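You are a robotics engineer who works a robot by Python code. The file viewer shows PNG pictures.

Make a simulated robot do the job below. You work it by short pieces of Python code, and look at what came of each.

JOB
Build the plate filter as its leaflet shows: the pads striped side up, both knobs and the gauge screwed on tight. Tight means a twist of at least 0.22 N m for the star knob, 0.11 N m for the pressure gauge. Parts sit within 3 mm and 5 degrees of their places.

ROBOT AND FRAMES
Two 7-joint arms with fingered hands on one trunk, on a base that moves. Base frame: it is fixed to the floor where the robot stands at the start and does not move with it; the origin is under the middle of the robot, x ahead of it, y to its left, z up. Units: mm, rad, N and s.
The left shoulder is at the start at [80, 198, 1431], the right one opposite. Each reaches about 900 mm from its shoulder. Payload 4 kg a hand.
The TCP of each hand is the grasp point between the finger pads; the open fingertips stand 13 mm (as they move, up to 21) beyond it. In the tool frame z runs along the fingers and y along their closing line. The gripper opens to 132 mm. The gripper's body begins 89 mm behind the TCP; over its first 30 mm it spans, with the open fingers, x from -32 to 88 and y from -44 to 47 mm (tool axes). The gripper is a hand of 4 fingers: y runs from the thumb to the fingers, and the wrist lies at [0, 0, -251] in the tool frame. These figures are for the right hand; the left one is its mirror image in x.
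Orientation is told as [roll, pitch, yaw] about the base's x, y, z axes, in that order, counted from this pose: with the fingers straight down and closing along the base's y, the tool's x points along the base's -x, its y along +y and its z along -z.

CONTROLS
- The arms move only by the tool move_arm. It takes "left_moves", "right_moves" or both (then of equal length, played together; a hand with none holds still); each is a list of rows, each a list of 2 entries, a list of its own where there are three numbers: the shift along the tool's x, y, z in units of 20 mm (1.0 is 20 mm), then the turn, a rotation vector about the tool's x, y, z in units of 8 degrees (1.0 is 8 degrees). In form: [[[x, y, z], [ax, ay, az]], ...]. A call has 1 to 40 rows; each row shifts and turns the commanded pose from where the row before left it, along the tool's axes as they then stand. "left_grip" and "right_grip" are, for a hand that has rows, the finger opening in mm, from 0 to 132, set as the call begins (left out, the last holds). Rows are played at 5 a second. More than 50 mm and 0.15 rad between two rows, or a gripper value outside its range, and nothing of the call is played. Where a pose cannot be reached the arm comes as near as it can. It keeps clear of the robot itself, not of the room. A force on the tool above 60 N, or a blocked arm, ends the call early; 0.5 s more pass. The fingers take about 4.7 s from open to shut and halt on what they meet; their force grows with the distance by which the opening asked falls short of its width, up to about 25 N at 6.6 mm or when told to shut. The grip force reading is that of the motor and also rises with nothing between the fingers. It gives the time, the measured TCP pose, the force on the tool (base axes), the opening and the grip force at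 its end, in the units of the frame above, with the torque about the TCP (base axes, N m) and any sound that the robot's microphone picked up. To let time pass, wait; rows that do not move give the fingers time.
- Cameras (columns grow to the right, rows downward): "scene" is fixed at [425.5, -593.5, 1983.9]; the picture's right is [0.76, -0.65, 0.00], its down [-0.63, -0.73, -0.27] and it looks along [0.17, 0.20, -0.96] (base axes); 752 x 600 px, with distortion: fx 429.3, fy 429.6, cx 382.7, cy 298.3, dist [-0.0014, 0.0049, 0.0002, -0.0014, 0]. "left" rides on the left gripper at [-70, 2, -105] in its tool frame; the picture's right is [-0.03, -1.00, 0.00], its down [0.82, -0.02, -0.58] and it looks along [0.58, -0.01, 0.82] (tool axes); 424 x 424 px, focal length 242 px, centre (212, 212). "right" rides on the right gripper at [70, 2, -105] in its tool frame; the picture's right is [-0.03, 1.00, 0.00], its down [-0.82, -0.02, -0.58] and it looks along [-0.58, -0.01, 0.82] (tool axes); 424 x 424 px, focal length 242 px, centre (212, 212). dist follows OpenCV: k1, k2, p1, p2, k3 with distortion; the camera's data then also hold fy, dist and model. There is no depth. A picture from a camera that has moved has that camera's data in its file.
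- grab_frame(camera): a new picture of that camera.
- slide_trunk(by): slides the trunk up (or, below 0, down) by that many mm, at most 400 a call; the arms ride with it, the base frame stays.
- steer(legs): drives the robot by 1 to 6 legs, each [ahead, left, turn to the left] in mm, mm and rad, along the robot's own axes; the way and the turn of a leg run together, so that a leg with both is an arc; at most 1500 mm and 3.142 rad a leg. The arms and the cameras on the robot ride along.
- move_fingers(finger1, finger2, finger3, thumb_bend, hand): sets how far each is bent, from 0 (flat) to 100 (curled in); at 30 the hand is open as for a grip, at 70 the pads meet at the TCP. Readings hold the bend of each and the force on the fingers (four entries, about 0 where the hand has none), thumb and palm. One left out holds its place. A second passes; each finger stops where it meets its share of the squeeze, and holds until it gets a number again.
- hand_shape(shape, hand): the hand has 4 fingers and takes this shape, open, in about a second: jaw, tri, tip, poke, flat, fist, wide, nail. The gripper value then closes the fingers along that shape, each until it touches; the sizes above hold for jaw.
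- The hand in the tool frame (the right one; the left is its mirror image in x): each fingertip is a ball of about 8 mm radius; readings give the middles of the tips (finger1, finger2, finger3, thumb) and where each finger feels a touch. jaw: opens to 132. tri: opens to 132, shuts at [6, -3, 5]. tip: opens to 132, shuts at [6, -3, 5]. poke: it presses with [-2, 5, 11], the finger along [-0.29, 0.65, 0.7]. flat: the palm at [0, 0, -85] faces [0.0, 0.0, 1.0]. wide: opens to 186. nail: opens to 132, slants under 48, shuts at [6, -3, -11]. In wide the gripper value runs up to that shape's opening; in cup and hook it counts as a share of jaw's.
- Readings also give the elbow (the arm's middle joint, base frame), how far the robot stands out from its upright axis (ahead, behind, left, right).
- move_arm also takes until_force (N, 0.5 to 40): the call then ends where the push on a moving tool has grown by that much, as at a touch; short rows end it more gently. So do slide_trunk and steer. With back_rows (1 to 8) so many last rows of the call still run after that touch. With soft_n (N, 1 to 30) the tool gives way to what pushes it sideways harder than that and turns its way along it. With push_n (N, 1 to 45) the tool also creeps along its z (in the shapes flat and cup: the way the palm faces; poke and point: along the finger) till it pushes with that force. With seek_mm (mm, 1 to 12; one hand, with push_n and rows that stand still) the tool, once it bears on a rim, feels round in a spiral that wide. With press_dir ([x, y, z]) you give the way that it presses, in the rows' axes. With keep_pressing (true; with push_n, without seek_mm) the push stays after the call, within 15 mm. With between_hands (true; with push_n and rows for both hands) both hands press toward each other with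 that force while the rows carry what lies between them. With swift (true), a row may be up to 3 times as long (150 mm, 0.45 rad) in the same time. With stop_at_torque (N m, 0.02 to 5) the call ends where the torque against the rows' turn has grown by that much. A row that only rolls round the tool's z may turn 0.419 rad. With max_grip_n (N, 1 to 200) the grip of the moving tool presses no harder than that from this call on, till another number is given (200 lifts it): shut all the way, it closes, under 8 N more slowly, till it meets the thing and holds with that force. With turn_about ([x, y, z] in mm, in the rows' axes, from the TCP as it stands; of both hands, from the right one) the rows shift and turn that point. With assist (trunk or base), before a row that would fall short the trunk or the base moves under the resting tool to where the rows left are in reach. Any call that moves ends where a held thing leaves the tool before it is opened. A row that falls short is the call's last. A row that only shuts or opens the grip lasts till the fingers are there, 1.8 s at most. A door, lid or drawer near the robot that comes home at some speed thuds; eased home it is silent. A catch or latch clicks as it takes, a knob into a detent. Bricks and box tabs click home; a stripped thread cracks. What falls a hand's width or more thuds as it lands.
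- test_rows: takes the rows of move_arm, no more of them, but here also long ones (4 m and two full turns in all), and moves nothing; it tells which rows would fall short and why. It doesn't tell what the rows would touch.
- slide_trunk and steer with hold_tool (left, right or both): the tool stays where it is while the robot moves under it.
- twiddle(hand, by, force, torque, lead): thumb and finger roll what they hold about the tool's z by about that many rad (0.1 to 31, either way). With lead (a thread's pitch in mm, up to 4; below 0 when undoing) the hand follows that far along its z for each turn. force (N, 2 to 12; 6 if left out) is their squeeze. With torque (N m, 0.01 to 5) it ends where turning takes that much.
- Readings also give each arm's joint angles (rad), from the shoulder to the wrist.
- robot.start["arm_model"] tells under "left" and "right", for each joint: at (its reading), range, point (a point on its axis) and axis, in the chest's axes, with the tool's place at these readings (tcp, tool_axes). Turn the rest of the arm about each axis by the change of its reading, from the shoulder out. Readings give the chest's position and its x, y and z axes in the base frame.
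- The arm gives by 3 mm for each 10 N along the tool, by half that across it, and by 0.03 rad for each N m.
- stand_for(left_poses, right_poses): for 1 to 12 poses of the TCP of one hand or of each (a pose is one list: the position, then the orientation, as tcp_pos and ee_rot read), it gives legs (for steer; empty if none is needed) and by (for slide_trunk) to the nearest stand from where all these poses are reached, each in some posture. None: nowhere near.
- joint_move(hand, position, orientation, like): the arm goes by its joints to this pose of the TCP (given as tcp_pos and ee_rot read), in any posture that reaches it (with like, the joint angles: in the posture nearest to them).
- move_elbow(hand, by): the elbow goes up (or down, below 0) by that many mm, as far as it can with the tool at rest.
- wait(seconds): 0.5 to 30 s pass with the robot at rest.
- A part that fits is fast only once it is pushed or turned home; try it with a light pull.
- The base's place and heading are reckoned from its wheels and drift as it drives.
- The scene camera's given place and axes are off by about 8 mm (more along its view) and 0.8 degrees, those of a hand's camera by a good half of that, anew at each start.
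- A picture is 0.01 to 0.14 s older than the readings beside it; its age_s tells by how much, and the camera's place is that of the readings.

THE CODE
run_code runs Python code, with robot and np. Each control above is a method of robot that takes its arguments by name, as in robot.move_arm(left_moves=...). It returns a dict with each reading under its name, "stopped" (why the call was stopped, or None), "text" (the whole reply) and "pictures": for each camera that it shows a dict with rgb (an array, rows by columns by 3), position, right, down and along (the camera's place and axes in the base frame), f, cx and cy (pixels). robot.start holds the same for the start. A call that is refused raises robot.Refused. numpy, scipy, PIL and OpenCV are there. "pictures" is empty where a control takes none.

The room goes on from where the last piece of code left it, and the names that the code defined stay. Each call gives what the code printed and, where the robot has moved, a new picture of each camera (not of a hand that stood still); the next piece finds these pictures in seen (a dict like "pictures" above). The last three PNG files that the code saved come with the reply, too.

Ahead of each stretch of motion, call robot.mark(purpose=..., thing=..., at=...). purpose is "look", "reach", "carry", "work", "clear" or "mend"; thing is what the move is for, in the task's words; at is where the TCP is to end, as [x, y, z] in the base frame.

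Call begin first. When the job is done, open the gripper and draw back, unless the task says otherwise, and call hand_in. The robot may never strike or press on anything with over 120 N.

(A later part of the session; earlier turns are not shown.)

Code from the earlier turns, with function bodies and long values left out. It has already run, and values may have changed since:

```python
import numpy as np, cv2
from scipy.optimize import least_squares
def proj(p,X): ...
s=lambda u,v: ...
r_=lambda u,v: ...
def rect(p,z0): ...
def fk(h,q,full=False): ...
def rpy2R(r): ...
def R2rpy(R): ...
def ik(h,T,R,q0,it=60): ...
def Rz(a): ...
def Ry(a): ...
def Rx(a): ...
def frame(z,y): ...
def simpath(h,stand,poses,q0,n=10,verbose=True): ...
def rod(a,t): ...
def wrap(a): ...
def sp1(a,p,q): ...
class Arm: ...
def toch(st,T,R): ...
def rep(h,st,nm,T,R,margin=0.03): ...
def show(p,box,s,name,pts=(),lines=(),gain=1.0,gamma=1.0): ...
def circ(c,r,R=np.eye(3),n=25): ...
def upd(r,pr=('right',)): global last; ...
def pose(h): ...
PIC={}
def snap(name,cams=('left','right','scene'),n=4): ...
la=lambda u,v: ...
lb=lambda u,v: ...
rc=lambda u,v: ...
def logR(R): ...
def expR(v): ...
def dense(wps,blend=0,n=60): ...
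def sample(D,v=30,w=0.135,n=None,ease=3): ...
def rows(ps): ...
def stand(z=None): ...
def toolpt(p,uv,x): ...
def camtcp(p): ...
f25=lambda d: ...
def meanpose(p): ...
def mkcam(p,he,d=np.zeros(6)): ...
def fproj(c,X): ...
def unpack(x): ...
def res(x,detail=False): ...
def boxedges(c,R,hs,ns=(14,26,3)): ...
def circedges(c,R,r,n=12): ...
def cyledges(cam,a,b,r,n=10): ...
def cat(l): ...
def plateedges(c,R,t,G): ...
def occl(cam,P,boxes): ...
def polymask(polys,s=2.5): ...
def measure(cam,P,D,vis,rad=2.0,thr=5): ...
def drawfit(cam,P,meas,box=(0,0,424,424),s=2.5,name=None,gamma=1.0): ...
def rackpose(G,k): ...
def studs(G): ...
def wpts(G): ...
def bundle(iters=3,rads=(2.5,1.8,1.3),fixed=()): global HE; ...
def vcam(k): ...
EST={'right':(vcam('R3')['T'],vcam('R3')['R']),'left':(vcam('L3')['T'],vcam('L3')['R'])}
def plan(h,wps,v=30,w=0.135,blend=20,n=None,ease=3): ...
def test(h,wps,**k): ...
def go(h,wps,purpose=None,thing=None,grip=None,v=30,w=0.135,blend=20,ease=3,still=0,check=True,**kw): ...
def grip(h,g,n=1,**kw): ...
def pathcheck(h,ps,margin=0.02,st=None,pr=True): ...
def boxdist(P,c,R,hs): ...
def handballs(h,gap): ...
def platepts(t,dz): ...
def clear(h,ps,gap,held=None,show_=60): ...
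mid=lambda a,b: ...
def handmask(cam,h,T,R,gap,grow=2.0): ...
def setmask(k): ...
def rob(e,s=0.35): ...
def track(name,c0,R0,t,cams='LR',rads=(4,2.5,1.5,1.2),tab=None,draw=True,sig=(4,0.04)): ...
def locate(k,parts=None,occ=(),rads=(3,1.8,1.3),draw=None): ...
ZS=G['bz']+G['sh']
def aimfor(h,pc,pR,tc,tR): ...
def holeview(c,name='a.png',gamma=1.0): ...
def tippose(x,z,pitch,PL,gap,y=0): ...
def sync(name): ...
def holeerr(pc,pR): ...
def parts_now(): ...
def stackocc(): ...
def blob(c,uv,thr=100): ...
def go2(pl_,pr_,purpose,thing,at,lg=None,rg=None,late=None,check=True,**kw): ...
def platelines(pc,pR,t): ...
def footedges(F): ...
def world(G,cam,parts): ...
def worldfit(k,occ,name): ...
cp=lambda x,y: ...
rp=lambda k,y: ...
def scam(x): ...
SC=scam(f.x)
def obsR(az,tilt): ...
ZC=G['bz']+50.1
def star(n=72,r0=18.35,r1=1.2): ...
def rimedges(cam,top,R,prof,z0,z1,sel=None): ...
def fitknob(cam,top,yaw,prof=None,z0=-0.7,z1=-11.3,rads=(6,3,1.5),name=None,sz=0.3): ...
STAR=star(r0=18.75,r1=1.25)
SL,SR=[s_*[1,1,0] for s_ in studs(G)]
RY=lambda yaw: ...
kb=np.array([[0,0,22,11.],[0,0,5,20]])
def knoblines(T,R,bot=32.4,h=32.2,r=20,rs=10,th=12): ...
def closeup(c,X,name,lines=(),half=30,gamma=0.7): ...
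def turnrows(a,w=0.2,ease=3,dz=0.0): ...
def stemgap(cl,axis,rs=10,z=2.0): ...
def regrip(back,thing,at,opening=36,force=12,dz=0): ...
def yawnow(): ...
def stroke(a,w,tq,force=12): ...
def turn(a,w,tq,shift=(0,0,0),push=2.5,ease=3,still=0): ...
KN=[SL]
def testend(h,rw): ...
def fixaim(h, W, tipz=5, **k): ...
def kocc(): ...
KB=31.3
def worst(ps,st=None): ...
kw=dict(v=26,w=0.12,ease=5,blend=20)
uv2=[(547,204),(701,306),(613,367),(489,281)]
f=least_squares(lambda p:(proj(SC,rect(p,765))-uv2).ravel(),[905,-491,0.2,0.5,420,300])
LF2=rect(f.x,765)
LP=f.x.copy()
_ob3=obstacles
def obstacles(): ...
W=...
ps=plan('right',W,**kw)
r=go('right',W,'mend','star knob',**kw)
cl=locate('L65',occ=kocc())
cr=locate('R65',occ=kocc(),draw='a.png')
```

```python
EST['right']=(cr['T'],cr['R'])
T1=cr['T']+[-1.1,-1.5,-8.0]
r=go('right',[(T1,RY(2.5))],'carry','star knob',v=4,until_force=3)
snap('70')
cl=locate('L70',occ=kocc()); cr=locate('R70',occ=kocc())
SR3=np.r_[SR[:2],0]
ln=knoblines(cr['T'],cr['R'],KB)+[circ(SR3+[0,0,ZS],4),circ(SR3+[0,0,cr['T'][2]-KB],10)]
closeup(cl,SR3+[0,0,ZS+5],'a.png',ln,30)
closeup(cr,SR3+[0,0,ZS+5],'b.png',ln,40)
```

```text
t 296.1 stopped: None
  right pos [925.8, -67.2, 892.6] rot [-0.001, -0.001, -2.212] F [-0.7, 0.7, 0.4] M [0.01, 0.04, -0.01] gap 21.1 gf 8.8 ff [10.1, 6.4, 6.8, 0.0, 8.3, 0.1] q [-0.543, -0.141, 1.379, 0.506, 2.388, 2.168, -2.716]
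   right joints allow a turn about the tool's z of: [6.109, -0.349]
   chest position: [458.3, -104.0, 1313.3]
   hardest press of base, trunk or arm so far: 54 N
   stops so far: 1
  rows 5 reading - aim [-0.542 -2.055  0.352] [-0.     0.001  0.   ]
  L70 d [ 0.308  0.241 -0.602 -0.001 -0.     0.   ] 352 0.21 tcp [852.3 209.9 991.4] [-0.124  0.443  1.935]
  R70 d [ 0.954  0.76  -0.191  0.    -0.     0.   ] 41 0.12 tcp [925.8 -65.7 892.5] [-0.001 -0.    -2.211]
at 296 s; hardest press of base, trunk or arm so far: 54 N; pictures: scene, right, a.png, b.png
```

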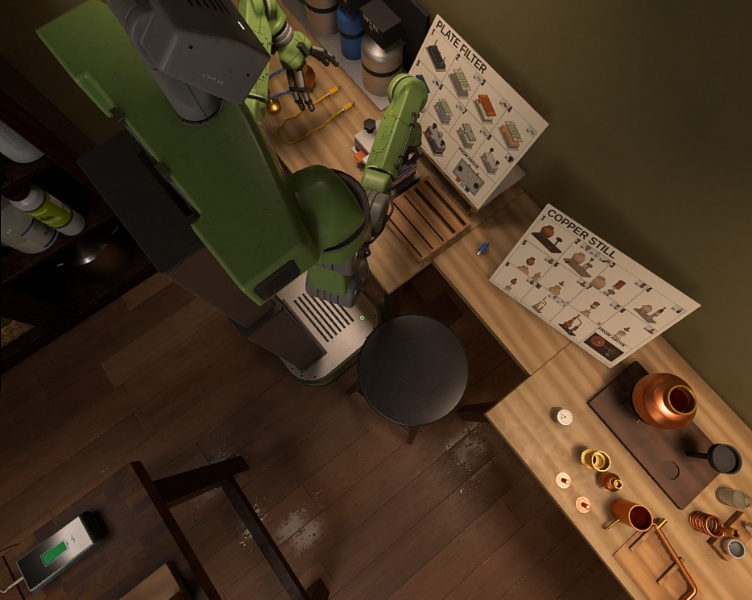

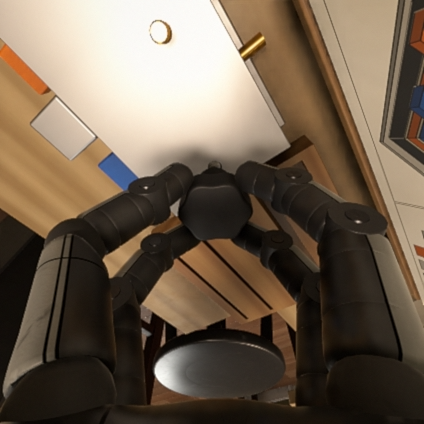

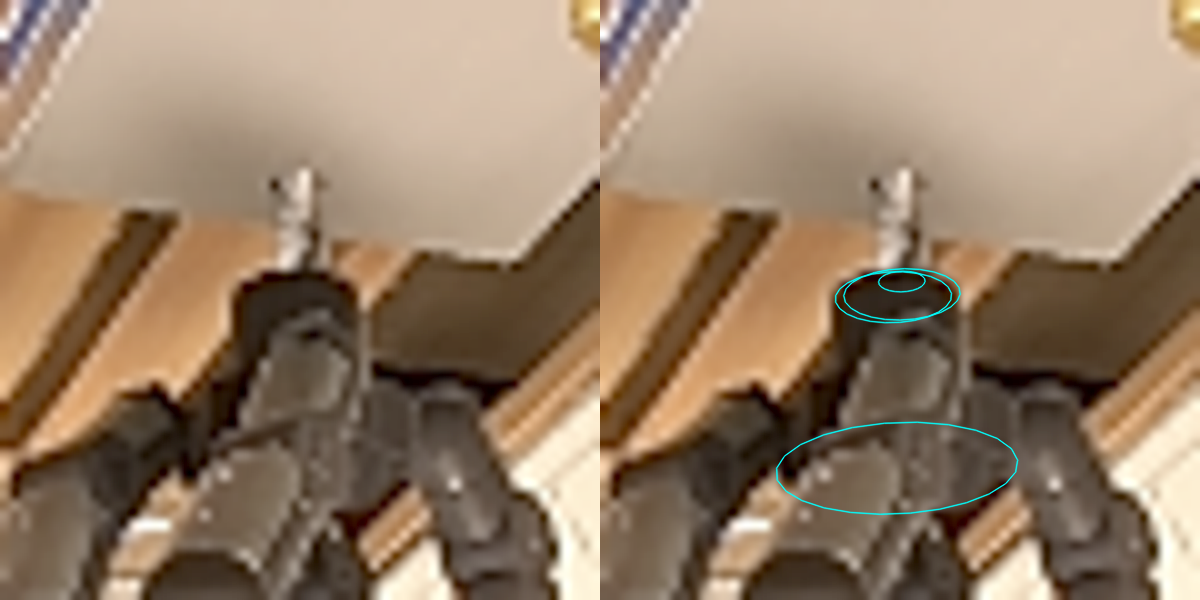

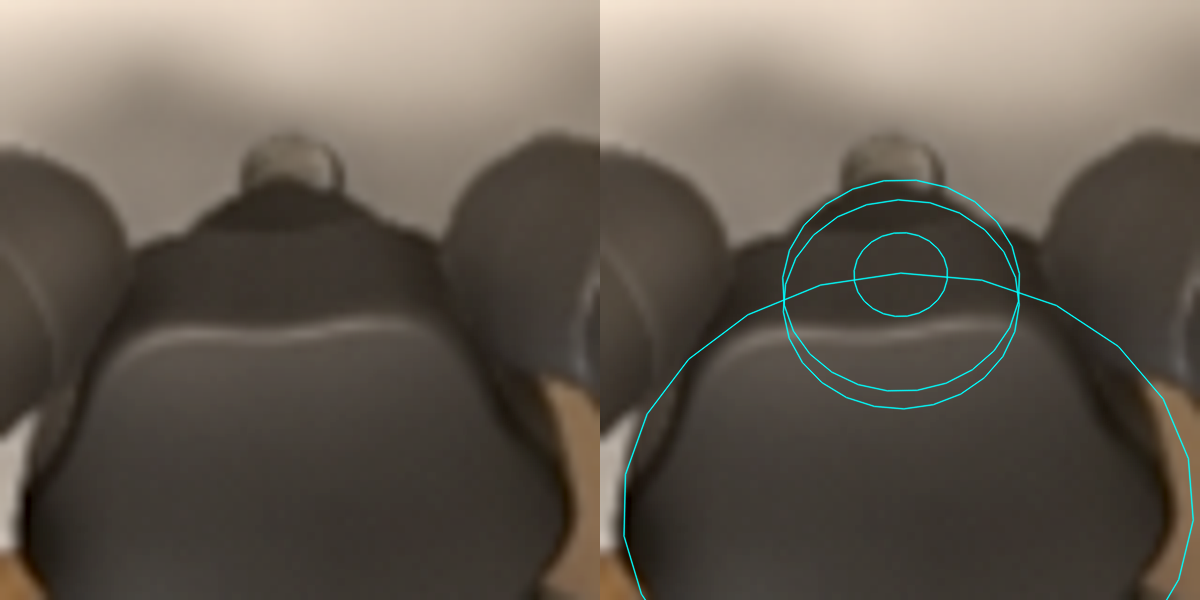

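```python
T2=T1+[0.2,0,0]; T2[2]=873
r=go('right',[(T2,RY(2.5))],'carry','star knob',v=2.0,until_force=3)
snap('71')
cl=locate('L71',occ=kocc()); cr=locate('R71',occ=kocc())
print(stemgap(cl,SR3,z=5))
ln=knoblines(cr['T'],cr['R'],KB)+[circ(SR3+[0,0,ZC],10)]
closeup(cl,SR3+[0,0,ZS-5],'a.png',ln,30)
```

```text
t 298.8 stopped: stopped in row 11 (right hand): the force on the tool changed by as much as was asked; the commanded pose now lies on the row's line, as far along as the tool got
  right pos [926.1, -65.5, 875.7] rot [0.0, -0.002, -2.212] F [2.0, 3.1, -0.4] M [0.1, -0.02, 0.0] gap 21.5 gf 11.8 ff [14.0, 9.3, 9.8, 0.0, 14.5, 0.1] q [-0.545, -0.136, 1.337, 0.518, 2.41, 2.126, -2.688]
   right joints allow a turn about the tool's z of: [6.109, -0.349]
   chest position: [458.8, -102.7, 1313.8]
   hardest press of base, trunk or arm so far: 54 N
   stops so far: 1
   stopped in row 11 (right hand): the force on the tool changed by as much as was asked; the commanded pose now lies on the row's line, as far along as the tool got
  rows 13 reading - aim [-0.442 -0.355  2.7  ] [-0.002  0.001  0.   ]
  L71 d [ 0.453  0.274 -0.903 -0.001 -0.     0.001] 348 0.28 tcp [852.8 210.1 991. ] [-0.123  0.443  1.935]
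  R71 d [ 1.259  0.69   0.053  0.    -0.001  0.   ] 38 0.18 tcp [926.3 -65.4 876.7] [ 0.002 -0.    -2.212]
(np.float64(5.26), 17)
at 299 s; hardest press of base, trunk or arm so far: 54 N; pictures: scene, right, a.png
```

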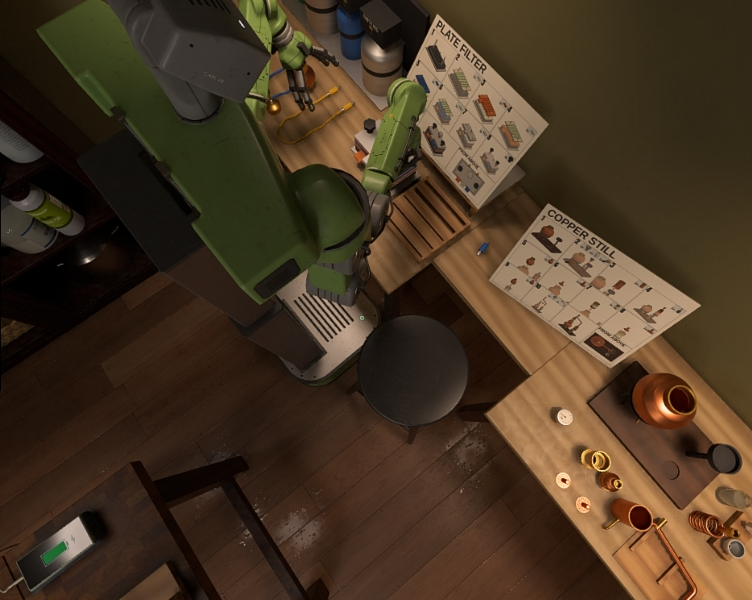

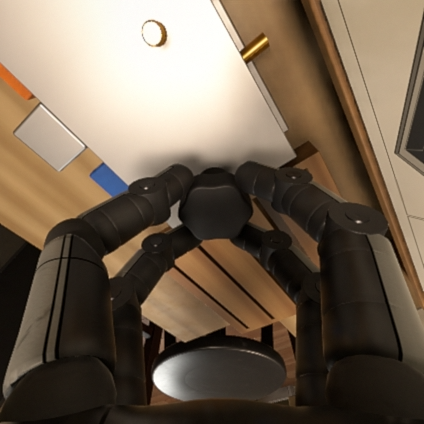

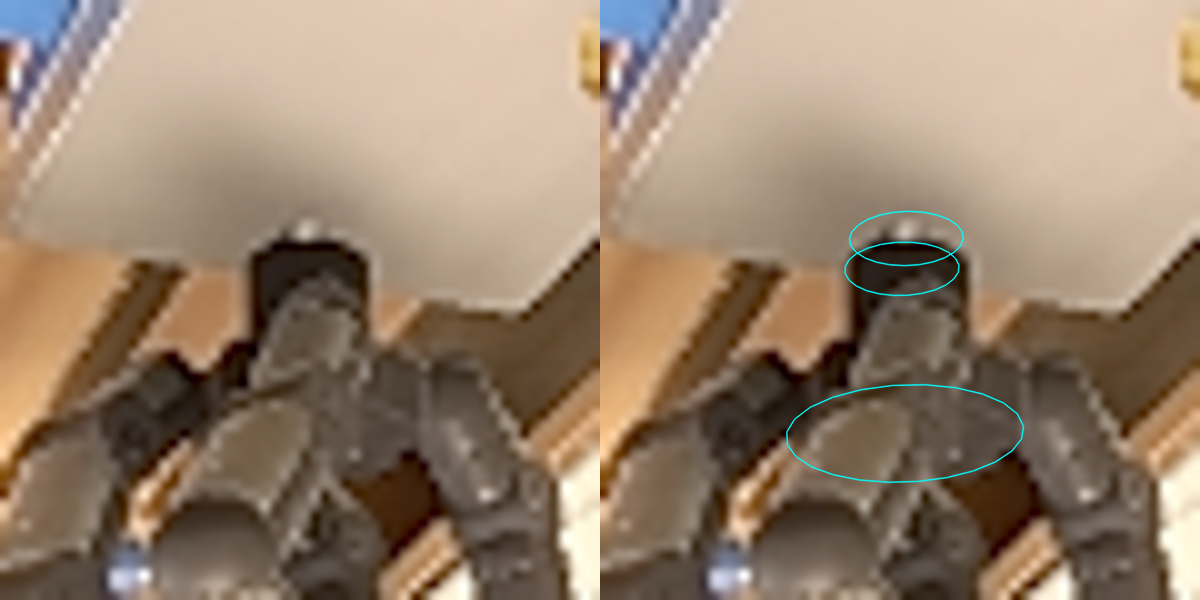

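```python
robot.mark(purpose='work',thing='star knob',at=[926.9,-64.2,871.5])
r=turn(5.24,0.2,0.2,shift=(0.5,0.9,0))
snap('72')
cl=locate('L72',occ=kocc()); cr=locate('R72',occ=kocc())
print(stemgap(cl,SR3,z=4))
ln=knoblines(cr['T'],cr['R'],KB)+[circ(SR3+[0,0,ZC],10)]
closeup(cl,SR3+[0,0,ZS-5],'a.png',ln,30)
```

```text
t 305.1 stopped: None
  right pos [927.4, -65.4, 875.0] rot [0.002, 0.001, -1.169] F [0.9, 1.9, 3.9] M [0.0, -0.1, 0.06] gap 22.0 gf 12.4 ff [15.5, 10.8, 11.9, 0.0, 13.7, 0.0] q [-0.545, 0.178, 0.483, 1.316, 2.077, 2.602, 2.218]
   right joints allow a turn about the tool's z of: [0.873, -5.585]
   chest position: [458.3, -101.8, 1314.1]
   hardest press of base, trunk or arm so far: 54 N
   stops so far: 1
turned 5.24
  L72 d [ 0.403  0.289 -0.681 -0.001  0.     0.   ] 341 0.26 tcp [852.3 210.2 991.4] [-0.123  0.443  1.935]
  R72 d [ 0.244 -0.014 -0.5    0.     0.     0.001] 32 0.09 tcp [927.3 -65.3 873.8] [ 0.002  0.    -1.17 ]
(np.float64(3.08), 17)
at 305 s; hardest press of base, trunk or arm so far: 54 N; pictures: scene, right, a.png
```

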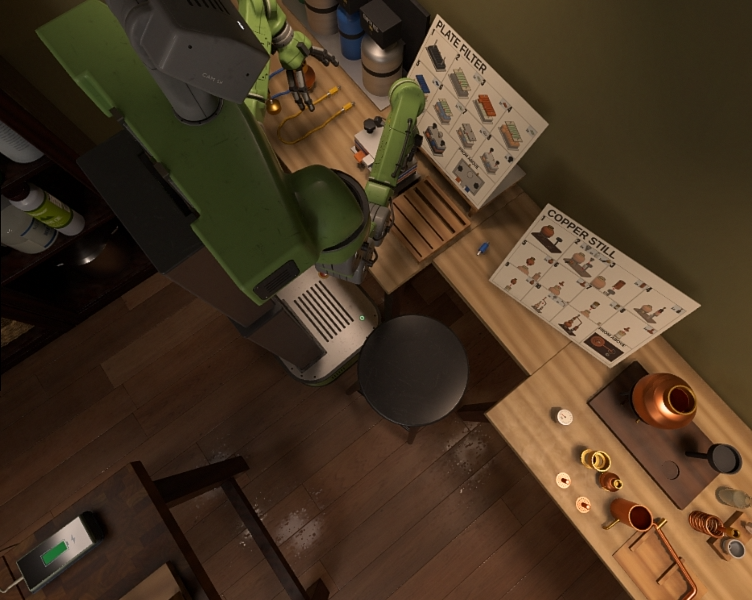

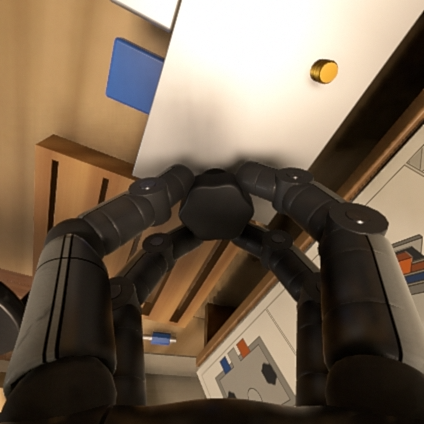

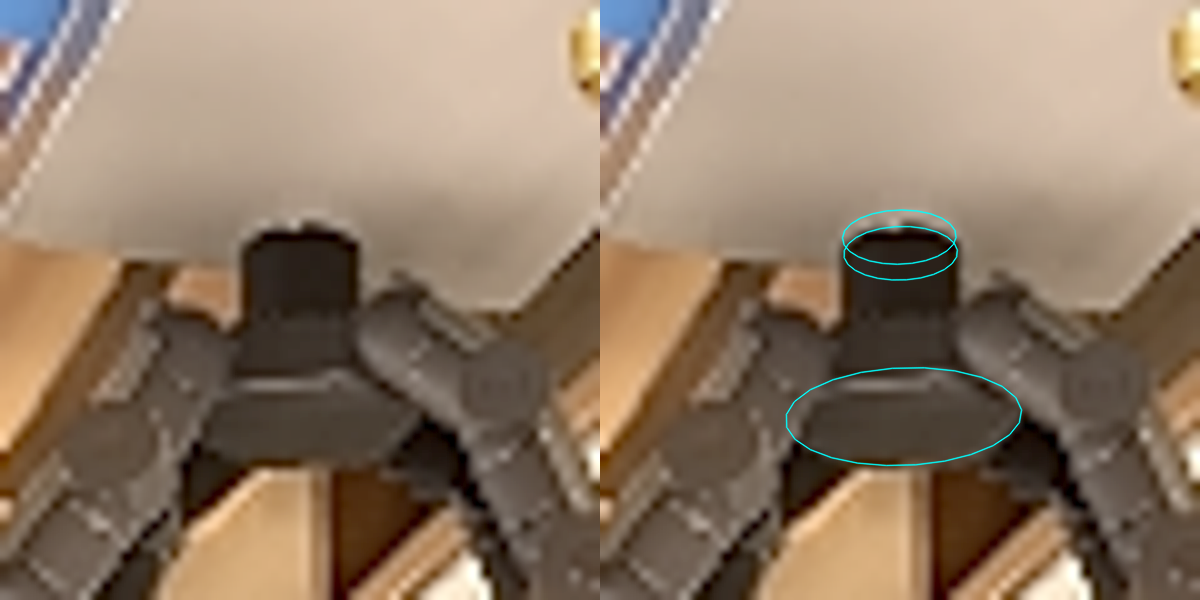

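```python
AT=[926.9,-64.2,872]
r=regrip(5.24,'star knob',AT,opening=36,dz=-1.5)
snap('73')
cl=locate('L73',occ=kocc()); cr=locate('R73',occ=kocc())
print(stemgap(cl,SR3,z=4))
x=fitknob(cr,SR3+[0,0,ZC+36],2.5,prof=STAR,name='b.png',sz=1)
```

```text
t 306.9 stopped: None
  right pos [927.7, -65.3, 875.4] rot [0.002, 0.001, -1.169] F [-0.7, 0.0, 0.1] M [-0.02, 0.03, 0.04] gap 35.4 gf 0.0 ff [0.0, 0.0, 0.1, 0.0, 0.1, 0.1] q [-0.545, 0.18, 0.485, 1.312, 2.072, 2.606, 2.215]
   right joints allow a turn about the tool's z of: [0.873, -5.585]
   chest position: [458.7, -102.0, 1314.1]
   hardest press of base, trunk or arm so far: 54 N
   stops so far: 1
  tips [[17.4, 26.2, 4.3], [-18.2, 26.1, 4.5], [-17.8, -27.0, 5.2], [17.3, -26.0, 5.4]]
t 310.6 stopped: None
  right pos [926.6, -66.1, 874.1] rot [0.001, -0.003, -2.209] F [0.2, 0.7, 0.0] M [0.0, -0.03, 0.05] gap 34.9 gf 0.0 ff [0.0, 0.0, 0.0, 0.1, 0.0, 0.1] q [-0.546, -0.115, 1.251, 0.599, 2.389, 2.155, -2.705]
   right joints allow a turn about the tool's z of: [6.109, -0.349]
   chest position: [457.8, -103.1, 1317.2]
   hardest press of base, trunk or arm so far: 54 N
   stops so far: 1
  L73 d [ 0.284 -0.265 -0.954 -0.001  0.    -0.   ] 346 0.29 tcp [853.  210.1 990.9] [-0.121  0.443  1.936]
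  R73 d [ 0.386  0.148 -1.709 -0.    -0.    -0.   ] 30 0.22 tcp [925.6 -65.6 872.8] [ 0.002 -0.003 -2.211]
(np.float64(3.31), 17)
  knob fit [925.226 -64.077 875.196   2.541] 48 0.16 mean -0.01
at 311 s; hardest press of base, trunk or arm so far: 54 N; pictures: scene, right, b.png
```

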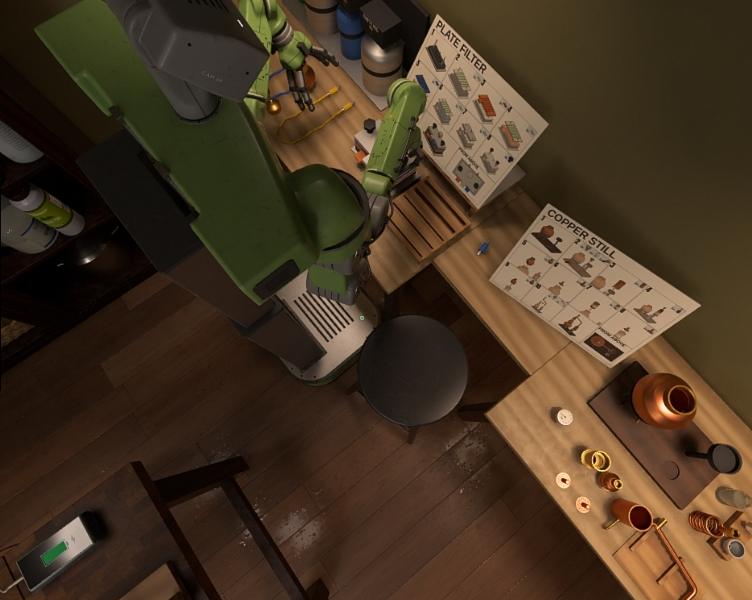

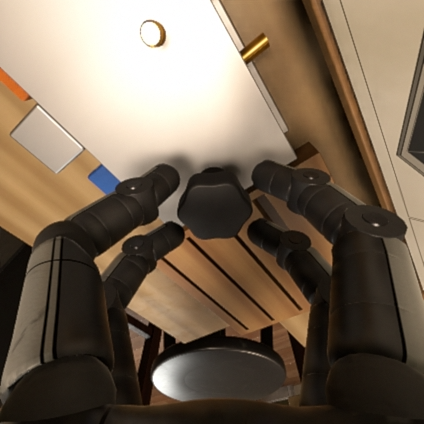

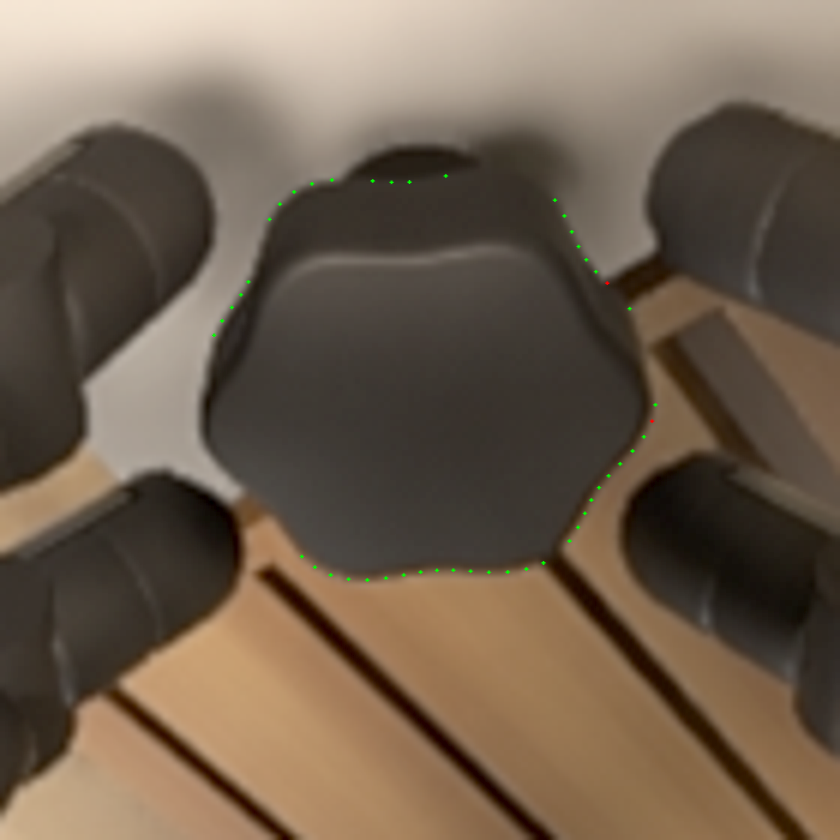

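```python
def closeon(shift=(0,0,0),force=12):
    d=pose('right')[1].T@np.array(shift,float)/20
    return upd(robot.move_arm(right_moves=[[[float(a) for a in d],[0,0,0]]],right_grip=0,max_grip_n=force))
closeon((0.2,1.2,0.5))
r=turn(5.24,0.3,0.15)
snap('74'); cl=locate('L74',occ=kocc()); print(stemgap(cl,SR3,z=2.5))
assert r['stopped'] is None
r=regrip(5.24,'star knob',AT,opening=36,dz=-1.8)
closeon()
r=turn(5.24,0.3,0.15)
snap('75'); cl=locate('L75',occ=kocc()); cr=locate('R75',occ=kocc()); print(stemgap(cl,SR3,z=1.5))
ln=knoblines(cr['T'],cr['R'],KB)+[circ(SR3+[0,0,ZC],10)]
closeup(cl,SR3+[0,0,ZS-5],'a.png',ln,30)
```

```text
t 311.3 stopped: None
  right pos [928.0, -64.3, 874.0] rot [0.001, -0.003, -2.214] F [0.5, -0.9, -1.1] M [0.0, -0.02, -0.02] gap 22.6 gf 0.1 ff [0.4, 0.8, 0.2, 0.1, 0.5, 0.0] q [-0.546, -0.106, 1.246, 0.597, 2.389, 2.155, -2.702]
   right joints allow a turn about the tool's z of: [6.109, -0.349]
   chest position: [457.8, -102.9, 1317.0]
   hardest press of base, trunk or arm so far: 54 N
   stops so far: 1
t 315.7 stopped: None
  right pos [929.6, -64.3, 871.4] rot [0.002, -0.004, -1.169] F [1.3, 1.9, 2.0] M [0.04, -0.03, 0.02] gap 21.8 gf 12.3 ff [12.7, 11.2, 10.8, 0.0, 10.1, 0.1] q [-0.548, 0.209, 0.414, 1.351, 2.077, 2.595, 2.225]
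   right joints allow a turn about the tool's z of: [0.873, -5.585]
   chest position: [457.7, -102.9, 1317.0]
   hardest press of base, trunk or arm so far: 54 N
   stops so far: 1
turned 5.238
  L74 d [-0.077 -0.09  -0.799 -0.001  0.     0.   ] 344 0.29 tcp [852.6 210.3 991.5] [-0.123  0.443  1.935]
(np.float64(1.84), 17)
t 317.1 stopped: None
  right pos [927.8, -64.7, 870.9] rot [-0.001, -0.003, -1.165] F [0.2, -0.6, 1.1] M [-0.01, -0.02, -0.03] gap 37.8 gf 0.0 ff [0.0, 0.0, 0.0, 0.0, 0.0, 0.1] q [-0.548, 0.208, 0.414, 1.349, 2.077, 2.595, 2.22]
   right joints allow a turn about the tool's z of: [0.873, -5.585]
   chest position: [457.9, -103.0, 1317.0]
   hardest press of base, trunk or arm so far: 54 N
   stops so far: 1
  tips [[17.6, 26.4, 4.1], [-18.1, 27.0, 5.3], [-17.3, -26.2, 4.3], [17.9, -26.1, 6.4]]
t 320.8 stopped: None
  right pos [926.8, -64.4, 872.3] rot [0.007, -0.001, -2.211] F [-0.2, -0.2, -0.4] M [0.01, 0.01, 0.0] gap 38.0 gf 0.0 ff [0.0, 0.1, 0.1, 0.1, 0.1, 0.0] q [-0.55, -0.094, 1.175, 0.681, 2.363, 2.194, -2.726]
   right joints allow a turn about the tool's z of: [6.109, -0.349]
   chest position: [457.7, -103.2, 1317.0]
   hardest press of base, trunk or arm so far: 54 N
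   stops so far: 1
t 322.3 stopped: None
  right pos [926.7, -64.6, 872.0] rot [0.004, -0.002, -2.214] F [0.2, 0.9, -0.6] M [-0.03, -0.04, -0.01] gap 21.2 gf 8.1 ff [7.3, 8.8, 7.2, 0.0, 8.6, 0.0] q [-0.548, -0.094, 1.175, 0.681, 2.363, 2.194, -2.724]
   right joints allow a turn about the tool's z of: [6.109, -0.349]
   chest position: [457.9, -103.3, 1317.0]
   hardest press of base, trunk or arm so far: 54 N
   stops so far: 1
t 326.8 stopped: None
  right pos [927.3, -64.9, 870.6] rot [-0.001, -0.004, -1.168] F [2.5, -0.8, 0.9] M [-0.01, -0.02, 0.02] gap 21.8 gf 12.1 ff [10.6, 11.6, 8.4, 0.1, 9.6, 0.1] q [-0.546, 0.239, 0.347, 1.396, 2.056, 2.621, 2.204]
   right joints allow a turn about the tool's z of: [0.873, -5.585]
   chest position: [458.2, -103.3, 1317.0]
   hardest press of base, trunk or arm so far: 54 N
   stops so far: 1
turned 5.237
  L75 d [ 0.055 -0.225 -0.814 -0.001  0.    -0.   ] 342 0.28 tcp [853.1 210.  991.3] [-0.122  0.442  1.935]
  R75 d [ 0.719 -0.036 -0.151  0.    -0.    -0.   ] 24 0.1 tcp [927.8 -65.5 870.6] [-0.    -0.004 -1.169]
(np.float64(1.03), 17)
at 327 s; hardest press of base, trunk or arm so far: 54 N; pictures: scene, right, a.png
```

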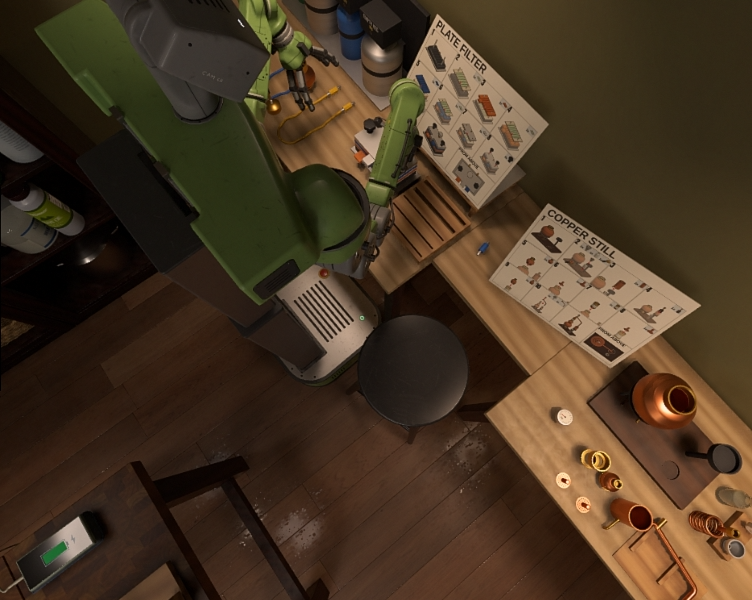

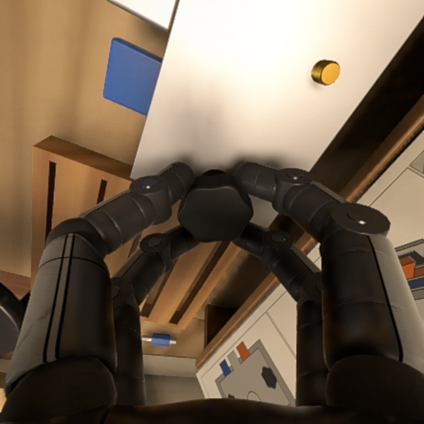

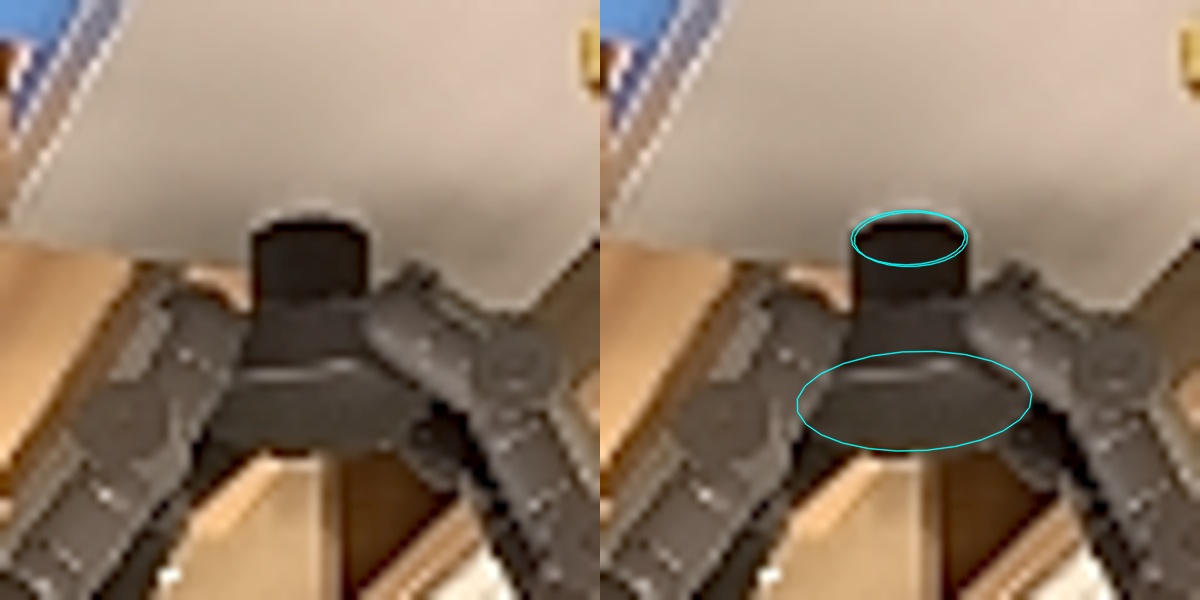

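```python
r=regrip(5.24,'star knob',AT,opening=36,dz=-1.8)
closeon()
r=turn(5.24,0.28,0.15)
snap('76'); cl=locate('L76',occ=kocc()); cr=locate('R76',occ=kocc()); print(stemgap(cl,SR3,z=0.5))
```

```text
t 328.1 stopped: None
  right pos [927.0, -64.4, 870.3] rot [-0.003, 0.0, -1.164] F [-0.3, 0.5, 1.1] M [-0.01, 0.0, -0.03] gap 38.8 gf 0.2 ff [0.0, 0.0, 0.0, 0.1, 0.1, 0.0] q [-0.548, 0.237, 0.347, 1.396, 2.059, 2.62, 2.201]
   right joints allow a turn about the tool's z of: [0.873, -5.585]
   chest position: [457.9, -103.1, 1317.0]
   hardest press of base, trunk or arm so far: 54 N
   stops so far: 1
  tips [[18.5, 25.7, 4.3], [-17.8, 27.1, 5.3], [-18.0, -24.8, 4.8], [18.4, -25.9, 4.9]]
t 331.7 stopped: None
  right pos [927.2, -64.8, 870.5] rot [0.005, -0.005, -2.205] F [0.9, 0.1, 0.0] M [-0.05, 0.0, 0.01] gap 38.1 gf 0.0 ff [0.0, 0.0, 0.0, 0.0, 0.0, 0.2] q [-0.55, -0.077, 1.121, 0.731, 2.346, 2.222, -2.749]
   right joints allow a turn about the tool's z of: [6.109, -0.349]
   chest position: [457.8, -103.2, 1317.0]
   hardest press of base, trunk or arm so far: 54 N
   stops so far: 1
t 333.4 stopped: None
  right pos [927.0, -65.3, 870.3] rot [0.006, -0.005, -2.21] F [1.3, -1.0, 0.1] M [0.02, 0.0, 0.02] gap 22.9 gf 8.9 ff [7.3, 5.8, 6.0, 0.1, 5.9, 0.0] q [-0.548, -0.079, 1.119, 0.735, 2.346, 2.222, -2.744]
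   right joints allow a turn about the tool's z of: [6.109, -0.349]
   chest position: [457.8, -103.4, 1317.0]
   hardest press of base, trunk or arm so far: 54 N
   stops so far: 1
t 338.1 stopped: None
  right pos [928.1, -64.2, 868.4] rot [0.001, 0.0, -1.176] F [2.3, -1.1, 3.1] M [-0.02, -0.04, 0.06] gap 23.0 gf 12.1 ff [11.8, 10.0, 13.4, 0.0, 10.3, 0.0] q [-0.546, 0.258, 0.302, 1.426, 2.061, 2.618, 2.213]
   right joints allow a turn about the tool's z of: [0.873, -5.585]
   chest position: [458.1, -103.3, 1317.0]
   hardest press of base, trunk or arm so far: 54 N
   stops so far: 1
turned 5.249
  L76 d [ 0.431 -0.714  0.027 -0.001 -0.    -0.   ] 343 0.25 tcp [852.8 210.1 991.3] [-0.123  0.443  1.934]
  R76 d [ 0.443 -0.022  0.074  0.    -0.     0.   ] 23 0.09 tcp [927.9 -64.4 868.5] [ 0.001  0.    -1.176]
(np.float64(-0.1), 17)
at 338 s; hardest press of base, trunk or arm so far: 54 N; pictures: scene
```

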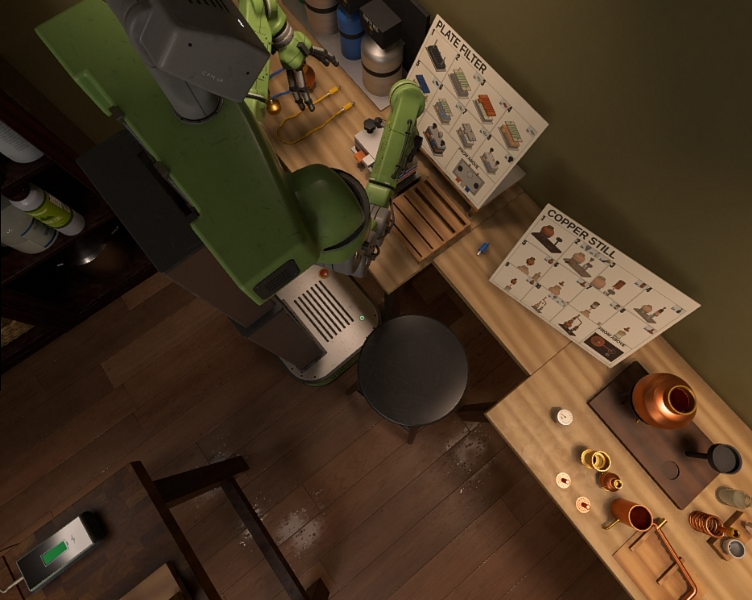

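```python
r=regrip(5.24,'star knob',AT,opening=36,dz=-2.5)
closeon(force=18)
r=turn(5.4,0.18,0.2)
snap('77'); cl=locate('L77',occ=kocc()); cr=locate('R77',occ=kocc()); print(stemgap(cl,SR3,z=-0.5))
```

```text
t 339.6 stopped: None
  right pos [926.1, -63.8, 866.8] rot [-0.001, -0.001, -1.169] F [0.3, -0.2, 0.4] M [-0.04, 0.0, -0.01] gap 37.1 gf 0.0 ff [0.0, 0.0, 0.1, 0.0, 0.1, 0.2] q [-0.546, 0.257, 0.298, 1.426, 2.066, 2.613, 2.21]
   right joints allow a turn about the tool's z of: [0.873, -5.585]
   chest position: [458.0, -103.1, 1317.0]
   hardest press of base, trunk or arm so far: 54 N
   stops so far: 1
  tips [[17.9, 26.8, 5.0], [-18.2, 27.4, 4.9], [-18.1, -27.3, 6.2], [18.2, -26.7, 4.7]]
t 343.2 stopped: None
  right pos [927.1, -63.9, 870.1] rot [0.002, -0.001, -2.209] F [0.3, 0.4, -0.4] M [-0.03, 0.01, 0.0] gap 36.9 gf 0.0 ff [0.0, 0.0, 0.0, 0.0, 0.0, 0.0] q [-0.548, -0.07, 1.089, 0.77, 2.337, 2.239, -2.759]
   right joints allow a turn about the tool's z of: [6.109, -0.349]
   chest position: [457.7, -103.2, 1317.0]
   hardest press of base, trunk or arm so far: 54 N
   stops so far: 1
t 344.7 stopped: None
  right pos [925.5, -63.0, 870.0] rot [0.002, -0.002, -2.213] F [-0.8, 0.5, -0.6] M [0.06, -0.01, 0.0] gap 19.0 gf 14.6 ff [12.2, 9.4, 12.4, 0.1, 9.4, 0.0] q [-0.548, -0.068, 1.086, 0.77, 2.339, 2.239, -2.754]
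   right joints allow a turn about the tool's z of: [6.109, -0.349]
   chest position: [457.5, -103.1, 1317.0]
   hardest press of base, trunk or arm so far: 54 N
   stops so far: 1
t 351.8 stopped: None
  right pos [926.3, -63.8, 869.3] rot [0.003, 0.0, -1.324] F [-1.5, -0.4, 2.2] M [-0.01, 0.06, 0.09] gap 19.0 gf 17.8 ff [19.0, 14.9, 20.0, 0.0, 16.0, 0.0] q [-0.546, 0.281, 0.25, 1.463, 2.049, 2.634, 2.349]
   right joints allow a turn about the tool's z of: [0.698, -5.76]
   chest position: [457.2, -103.9, 1316.2]
   hardest press of base, trunk or arm so far: 54 N
   stops so far: 1
turned 5.394
  L77 d [ 0.325 -0.389 -0.207 -0.001 -0.     0.   ] 344 0.25 tcp [852.2 210.1 991.6] [-0.124  0.443  1.935]
  R77 d [ 1.312  0.168 -0.556  0.    -0.     0.   ] 22 0.06 tcp [927.2 -64.5 868.7] [ 0.004 -0.001 -1.323]
(np.float64(-1.16), 17)
at 352 s; hardest press of base, trunk or arm so far: 54 N; pictures: scene, right
```

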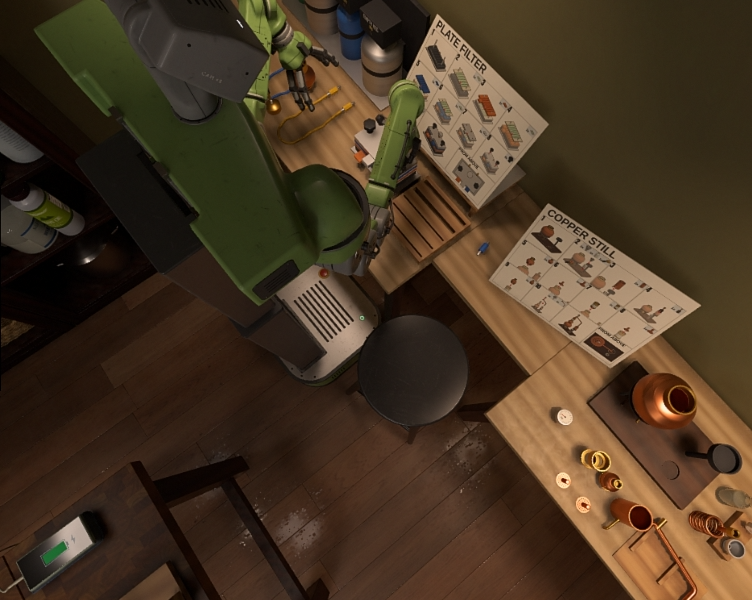

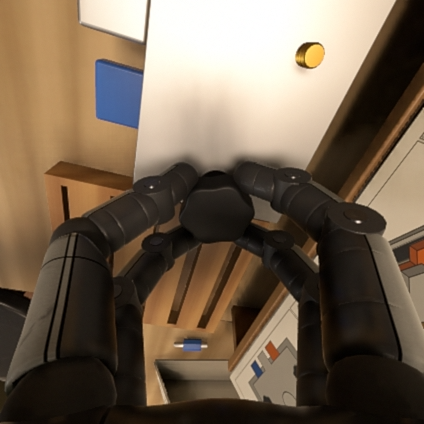

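```python
r=regrip(2.094,'star knob',AT,opening=36,dz=-1.0)
closeon(force=18)
r=turn(2.2,0.08,0.27,still=3)
snap('78'); cl=locate('L78',occ=kocc()); cr=locate('R78',occ=kocc()); print(stemgap(cl,SR3,z=-1))
```

```text
t 353.3 stopped: None
  right pos [927.1, -64.5, 869.1] rot [0.001, -0.002, -1.326] F [0.2, -0.4, 0.4] M [-0.01, -0.02, 0.0] gap 37.7 gf 0.1 ff [0.0, 0.0, 0.1, 0.0, 0.0, 0.0] q [-0.546, 0.281, 0.248, 1.461, 2.049, 2.632, 2.351]
   right joints allow a turn about the tool's z of: [0.698, -5.76]
   chest position: [458.2, -102.6, 1316.0]
   hardest press of base, trunk or arm so far: 54 N
   stops so far: 1
  tips [[18.6, 25.5, 5.7], [-17.9, 25.9, 5.5], [-17.7, -25.7, 4.6], [17.7, -25.7, 4.6]]
t 355.3 stopped: None
  right pos [927.0, -64.3, 869.4] rot [-0.003, 0.006, 0.773] F [0.0, 0.1, 0.3] M [0.0, 0.02, 0.0] gap 37.8 gf 0.0 ff [0.1, 0.0, 0.0, 0.0, 0.1, 0.0] q [-0.548, 0.134, 0.572, 1.229, 2.138, 2.52, 0.344]
   right joints allow a turn about the tool's z of: [2.793, -3.665]
   chest position: [458.1, -102.6, 1316.0]
   hardest press of base, trunk or arm so far: 54 N
   stops so far: 1
t 356.8 stopped: None
  right pos [927.3, -64.2, 869.1] rot [-0.005, 0.004, 0.77] F [0.9, 0.7, -0.3] M [-0.01, 0.0, 0.03] gap 21.5 gf 13.1 ff [9.9, 9.8, 10.0, 0.1, 8.4, 0.1] q [-0.548, 0.134, 0.571, 1.23, 2.138, 2.519, 0.347]
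   right joints allow a turn about the tool's z of: [2.793, -3.665]
   chest position: [458.4, -102.6, 1316.0]
   hardest press of base, trunk or arm so far: 54 N
   stops so far: 1
t 361.1 stopped: stopped in row 11 (right hand): the torque grew by the amount asked; the commanded pose is now the measured one
  right pos [927.9, -63.6, 868.5] rot [-0.004, 0.004, 0.053] F [-1.1, 0.2, 0.2] M [0.01, 0.04, 0.11] gap 21.4 gf 18.2 ff [20.2, 15.7, 20.8, 0.0, 15.7, 0.0] q [-0.55, 0.19, 0.452, 1.316, 2.1, 2.569, 1.026]
   right joints allow a turn about the tool's z of: [2.094, -4.363]
   chest position: [458.0, -102.5, 1316.0]
   hardest press of base, trunk or arm so far: 54 N
   stops so far: 1
   stopped in row 11 (right hand): the torque grew by the amount asked; the commanded pose is now the measured one
turned 0.717
  L78 d [ 0.153 -0.257 -0.136 -0.002 -0.     0.001] 344 0.27 tcp [852.4 210.5 991.5] [-0.124  0.443  1.935]
  R78 d [-0.597  0.834  0.103 -0.     0.     0.   ] 115 0.35 tcp [926.1 -63.  868.9] [-0.004  0.003  0.053]
(np.float64(-1.17), 17)
at 361 s; hardest press of base, trunk or arm so far: 54 N; pictures: scene, right
```

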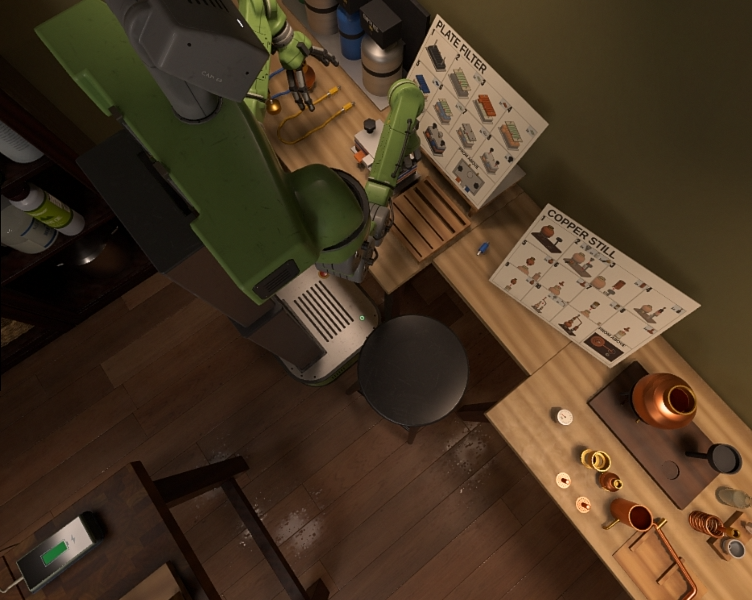

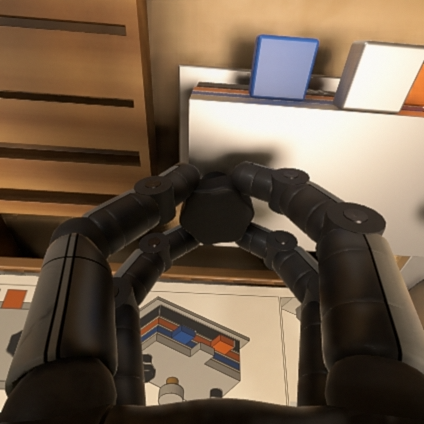

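```python
r=turn(0.15,0.05,0.4,ease=1,still=3)
print(r['text'])
```

```text
t 363.8 stopped: None
  right pos [927.7, -63.7, 868.4] rot [-0.002, -0.002, -0.094] F [-0.7, -1.3, 1.9] M [-0.04, 0.03, 0.4] gap 21.2 gf 18.3 ff [24.5, 14.5, 26.7, 0.1, 17.5, 0.0] q [-0.55, 0.199, 0.428, 1.337, 2.094, 2.573, 1.169]
   right joints allow a turn about the tool's z of: [1.92, -4.538]
   chest position: [457.7, -102.8, 1316.0]
   hardest press of base, trunk or arm so far: 54 N
   stops so far: 1
turned 0.147
time_s: 363.8
left_tcp_pos: [851.4, 211.4, 990.9]
left_ee_rot: [-0.125, 0.44, 1.934]
left_wrist_force: [-0.4, -0.9, 0.0]
left_mean force: [0.2, -0.04, -0.03]
left_torque: [0.02, 0.01, 0.01]
left_finger_gap: 131.6
left_finger_force: 0.0
left_shape: jaw
left_bend: [30.0, 30.0, 30.0, 30.0]
left_finger forces: [0.0, 0.0, 0.0, 0.1, 0.1, 0.1]
left_fingertips: [[-18.4, 74.5, 4.5], [18.5, 73.5, 4.3], [17.4, -74.0, 5.1], [-18.1, -73.9, 5.0]]
left_joint angles: [0.693, -0.686, 1.491, 1.292, 2.388, 2.841, -1.321]
left_elbow: [565.0, 116.7, 1098.4]
right_tcp_pos: [927.7, -63.7, 868.4]
right_ee_rot: [-0.002, -0.002, -0.094]
right_wrist_force: [-0.7, -1.3, 1.9]
right_mean force: [-1.26, -0.7, 2.47]
right_torque: [-0.04, 0.03, 0.4]
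right_finger_gap: 21.2
right_finger_force: 18.3
right_shape: tri
right_bend: [66.0, 65.0, 66.0, 64.0]
right_finger forces: [24.5, 14.5, 26.7, 0.1, 17.5, 0.0]
right_fingertips: [[17.7, 15.1, 4.6], [-17.8, 17.9, 3.6], [-17.8, -15.9, 4.4], [18.2, -15.2, 3.7]]
right_touch: [[14.3, 12.7, 3.7], [-14.1, 13.9, 4.5], [-15.6, -13.0, 3.9], [15.3, -13.3, 4.1]]
right_joint angles: [-0.55, 0.199, 0.428, 1.337, 2.094, 2.573, 1.169]
right_elbow: [675.2, -220.0, 1036.4]
right joints allow a turn about the tool's z of: [1.92, -4.538]
trunk travel left (down, up): [-726.0, 114.0]
robot x, y, heading: [455.2, -103.7, -0.002]
stands out: [528.0, 275.0, 458.0, 290.0]
chest position: [457.7, -102.8, 1316.0]
chest axes: [[1.0, -0.0007, -0.0012], [0.0007, 1.0, -0.0008], [0.0012, 0.0008, 1.0]]
hardest press of base, trunk or arm so far: 54 N
stops so far: 1
at 364 s; hardest press of base, trunk or arm so far: 54 N; pictures: scene, right
```

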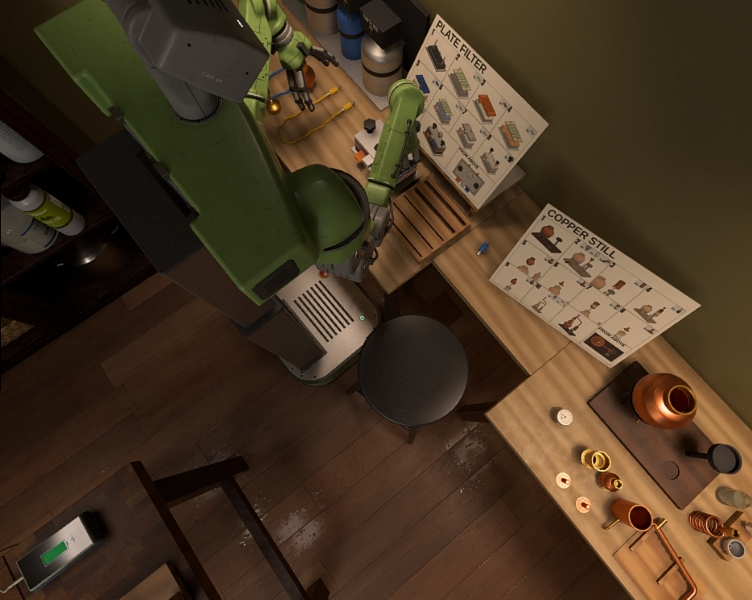

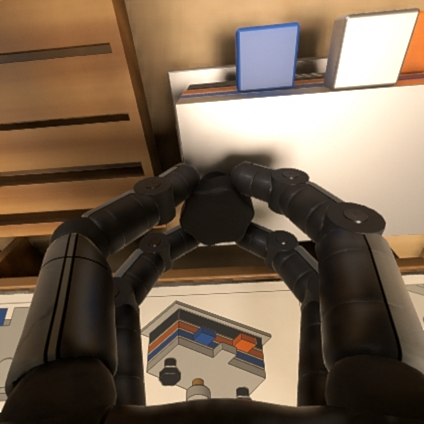

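```python
KN.append(SR3 if len(KN[0])==3 else SR); print(KN)
print(list(PIC.keys())[-70:])
for k in PIC:
    if k[0]=='R' and 'T' in PIC[k] and PIC[k]['T'][1]<-500: print(k,PIC[k]['T'],R2rpy(PIC[k]['R']))
```

```text
[array([934.276,  91.741,   0.   ]), array([926.872, -64.234,   0.   ])]
['L42', 'L43', 'L44', 'R44', 'R45', 'L46', 'R46', 'L47', 'R47', 'L48', 'R48', 'L49', 'R49', 'L50', 'R50', 'L51', 'R51', 'L52', 'R52', 'L53', 'R53', 'L54', 'R54', 'L55', 'R55', 'R56a', 'L56', 'R56', 'R57a', 'L57', 'R57', 'R58', 'R59', 'L60', 'R60', 'S60', 'R61', 'R62', 'R63', 'L64', 'R64', 'L65', 'R65', 'L70', 'R70', 'S70', 'L71', 'R71', 'S71', 'L72', 'R72', 'S72', 'L73', 'R73', 'S73', 'L74', 'R74', 'S74', 'L75', 'R75', 'S75', 'L76', 'R76', 'S76', 'L77', 'R77', 'S77', 'L78', 'R78', 'S78']
R60 [ 661.2 -907.3  931.8] [0.004 0.002 0.529]
R61 [ 661.1 -906.9  821. ] [ 0.007 -0.001  0.529]
R62 [ 670.5 -908.   791.1] [-0.004  0.002  0.648]
R63 [ 670.3 -906.6  901.9] [-0.002  0.002  0.648]
at 364 s; hardest press of base, trunk or arm so far: 54 N; pictures: none, as the robot has not moved
```

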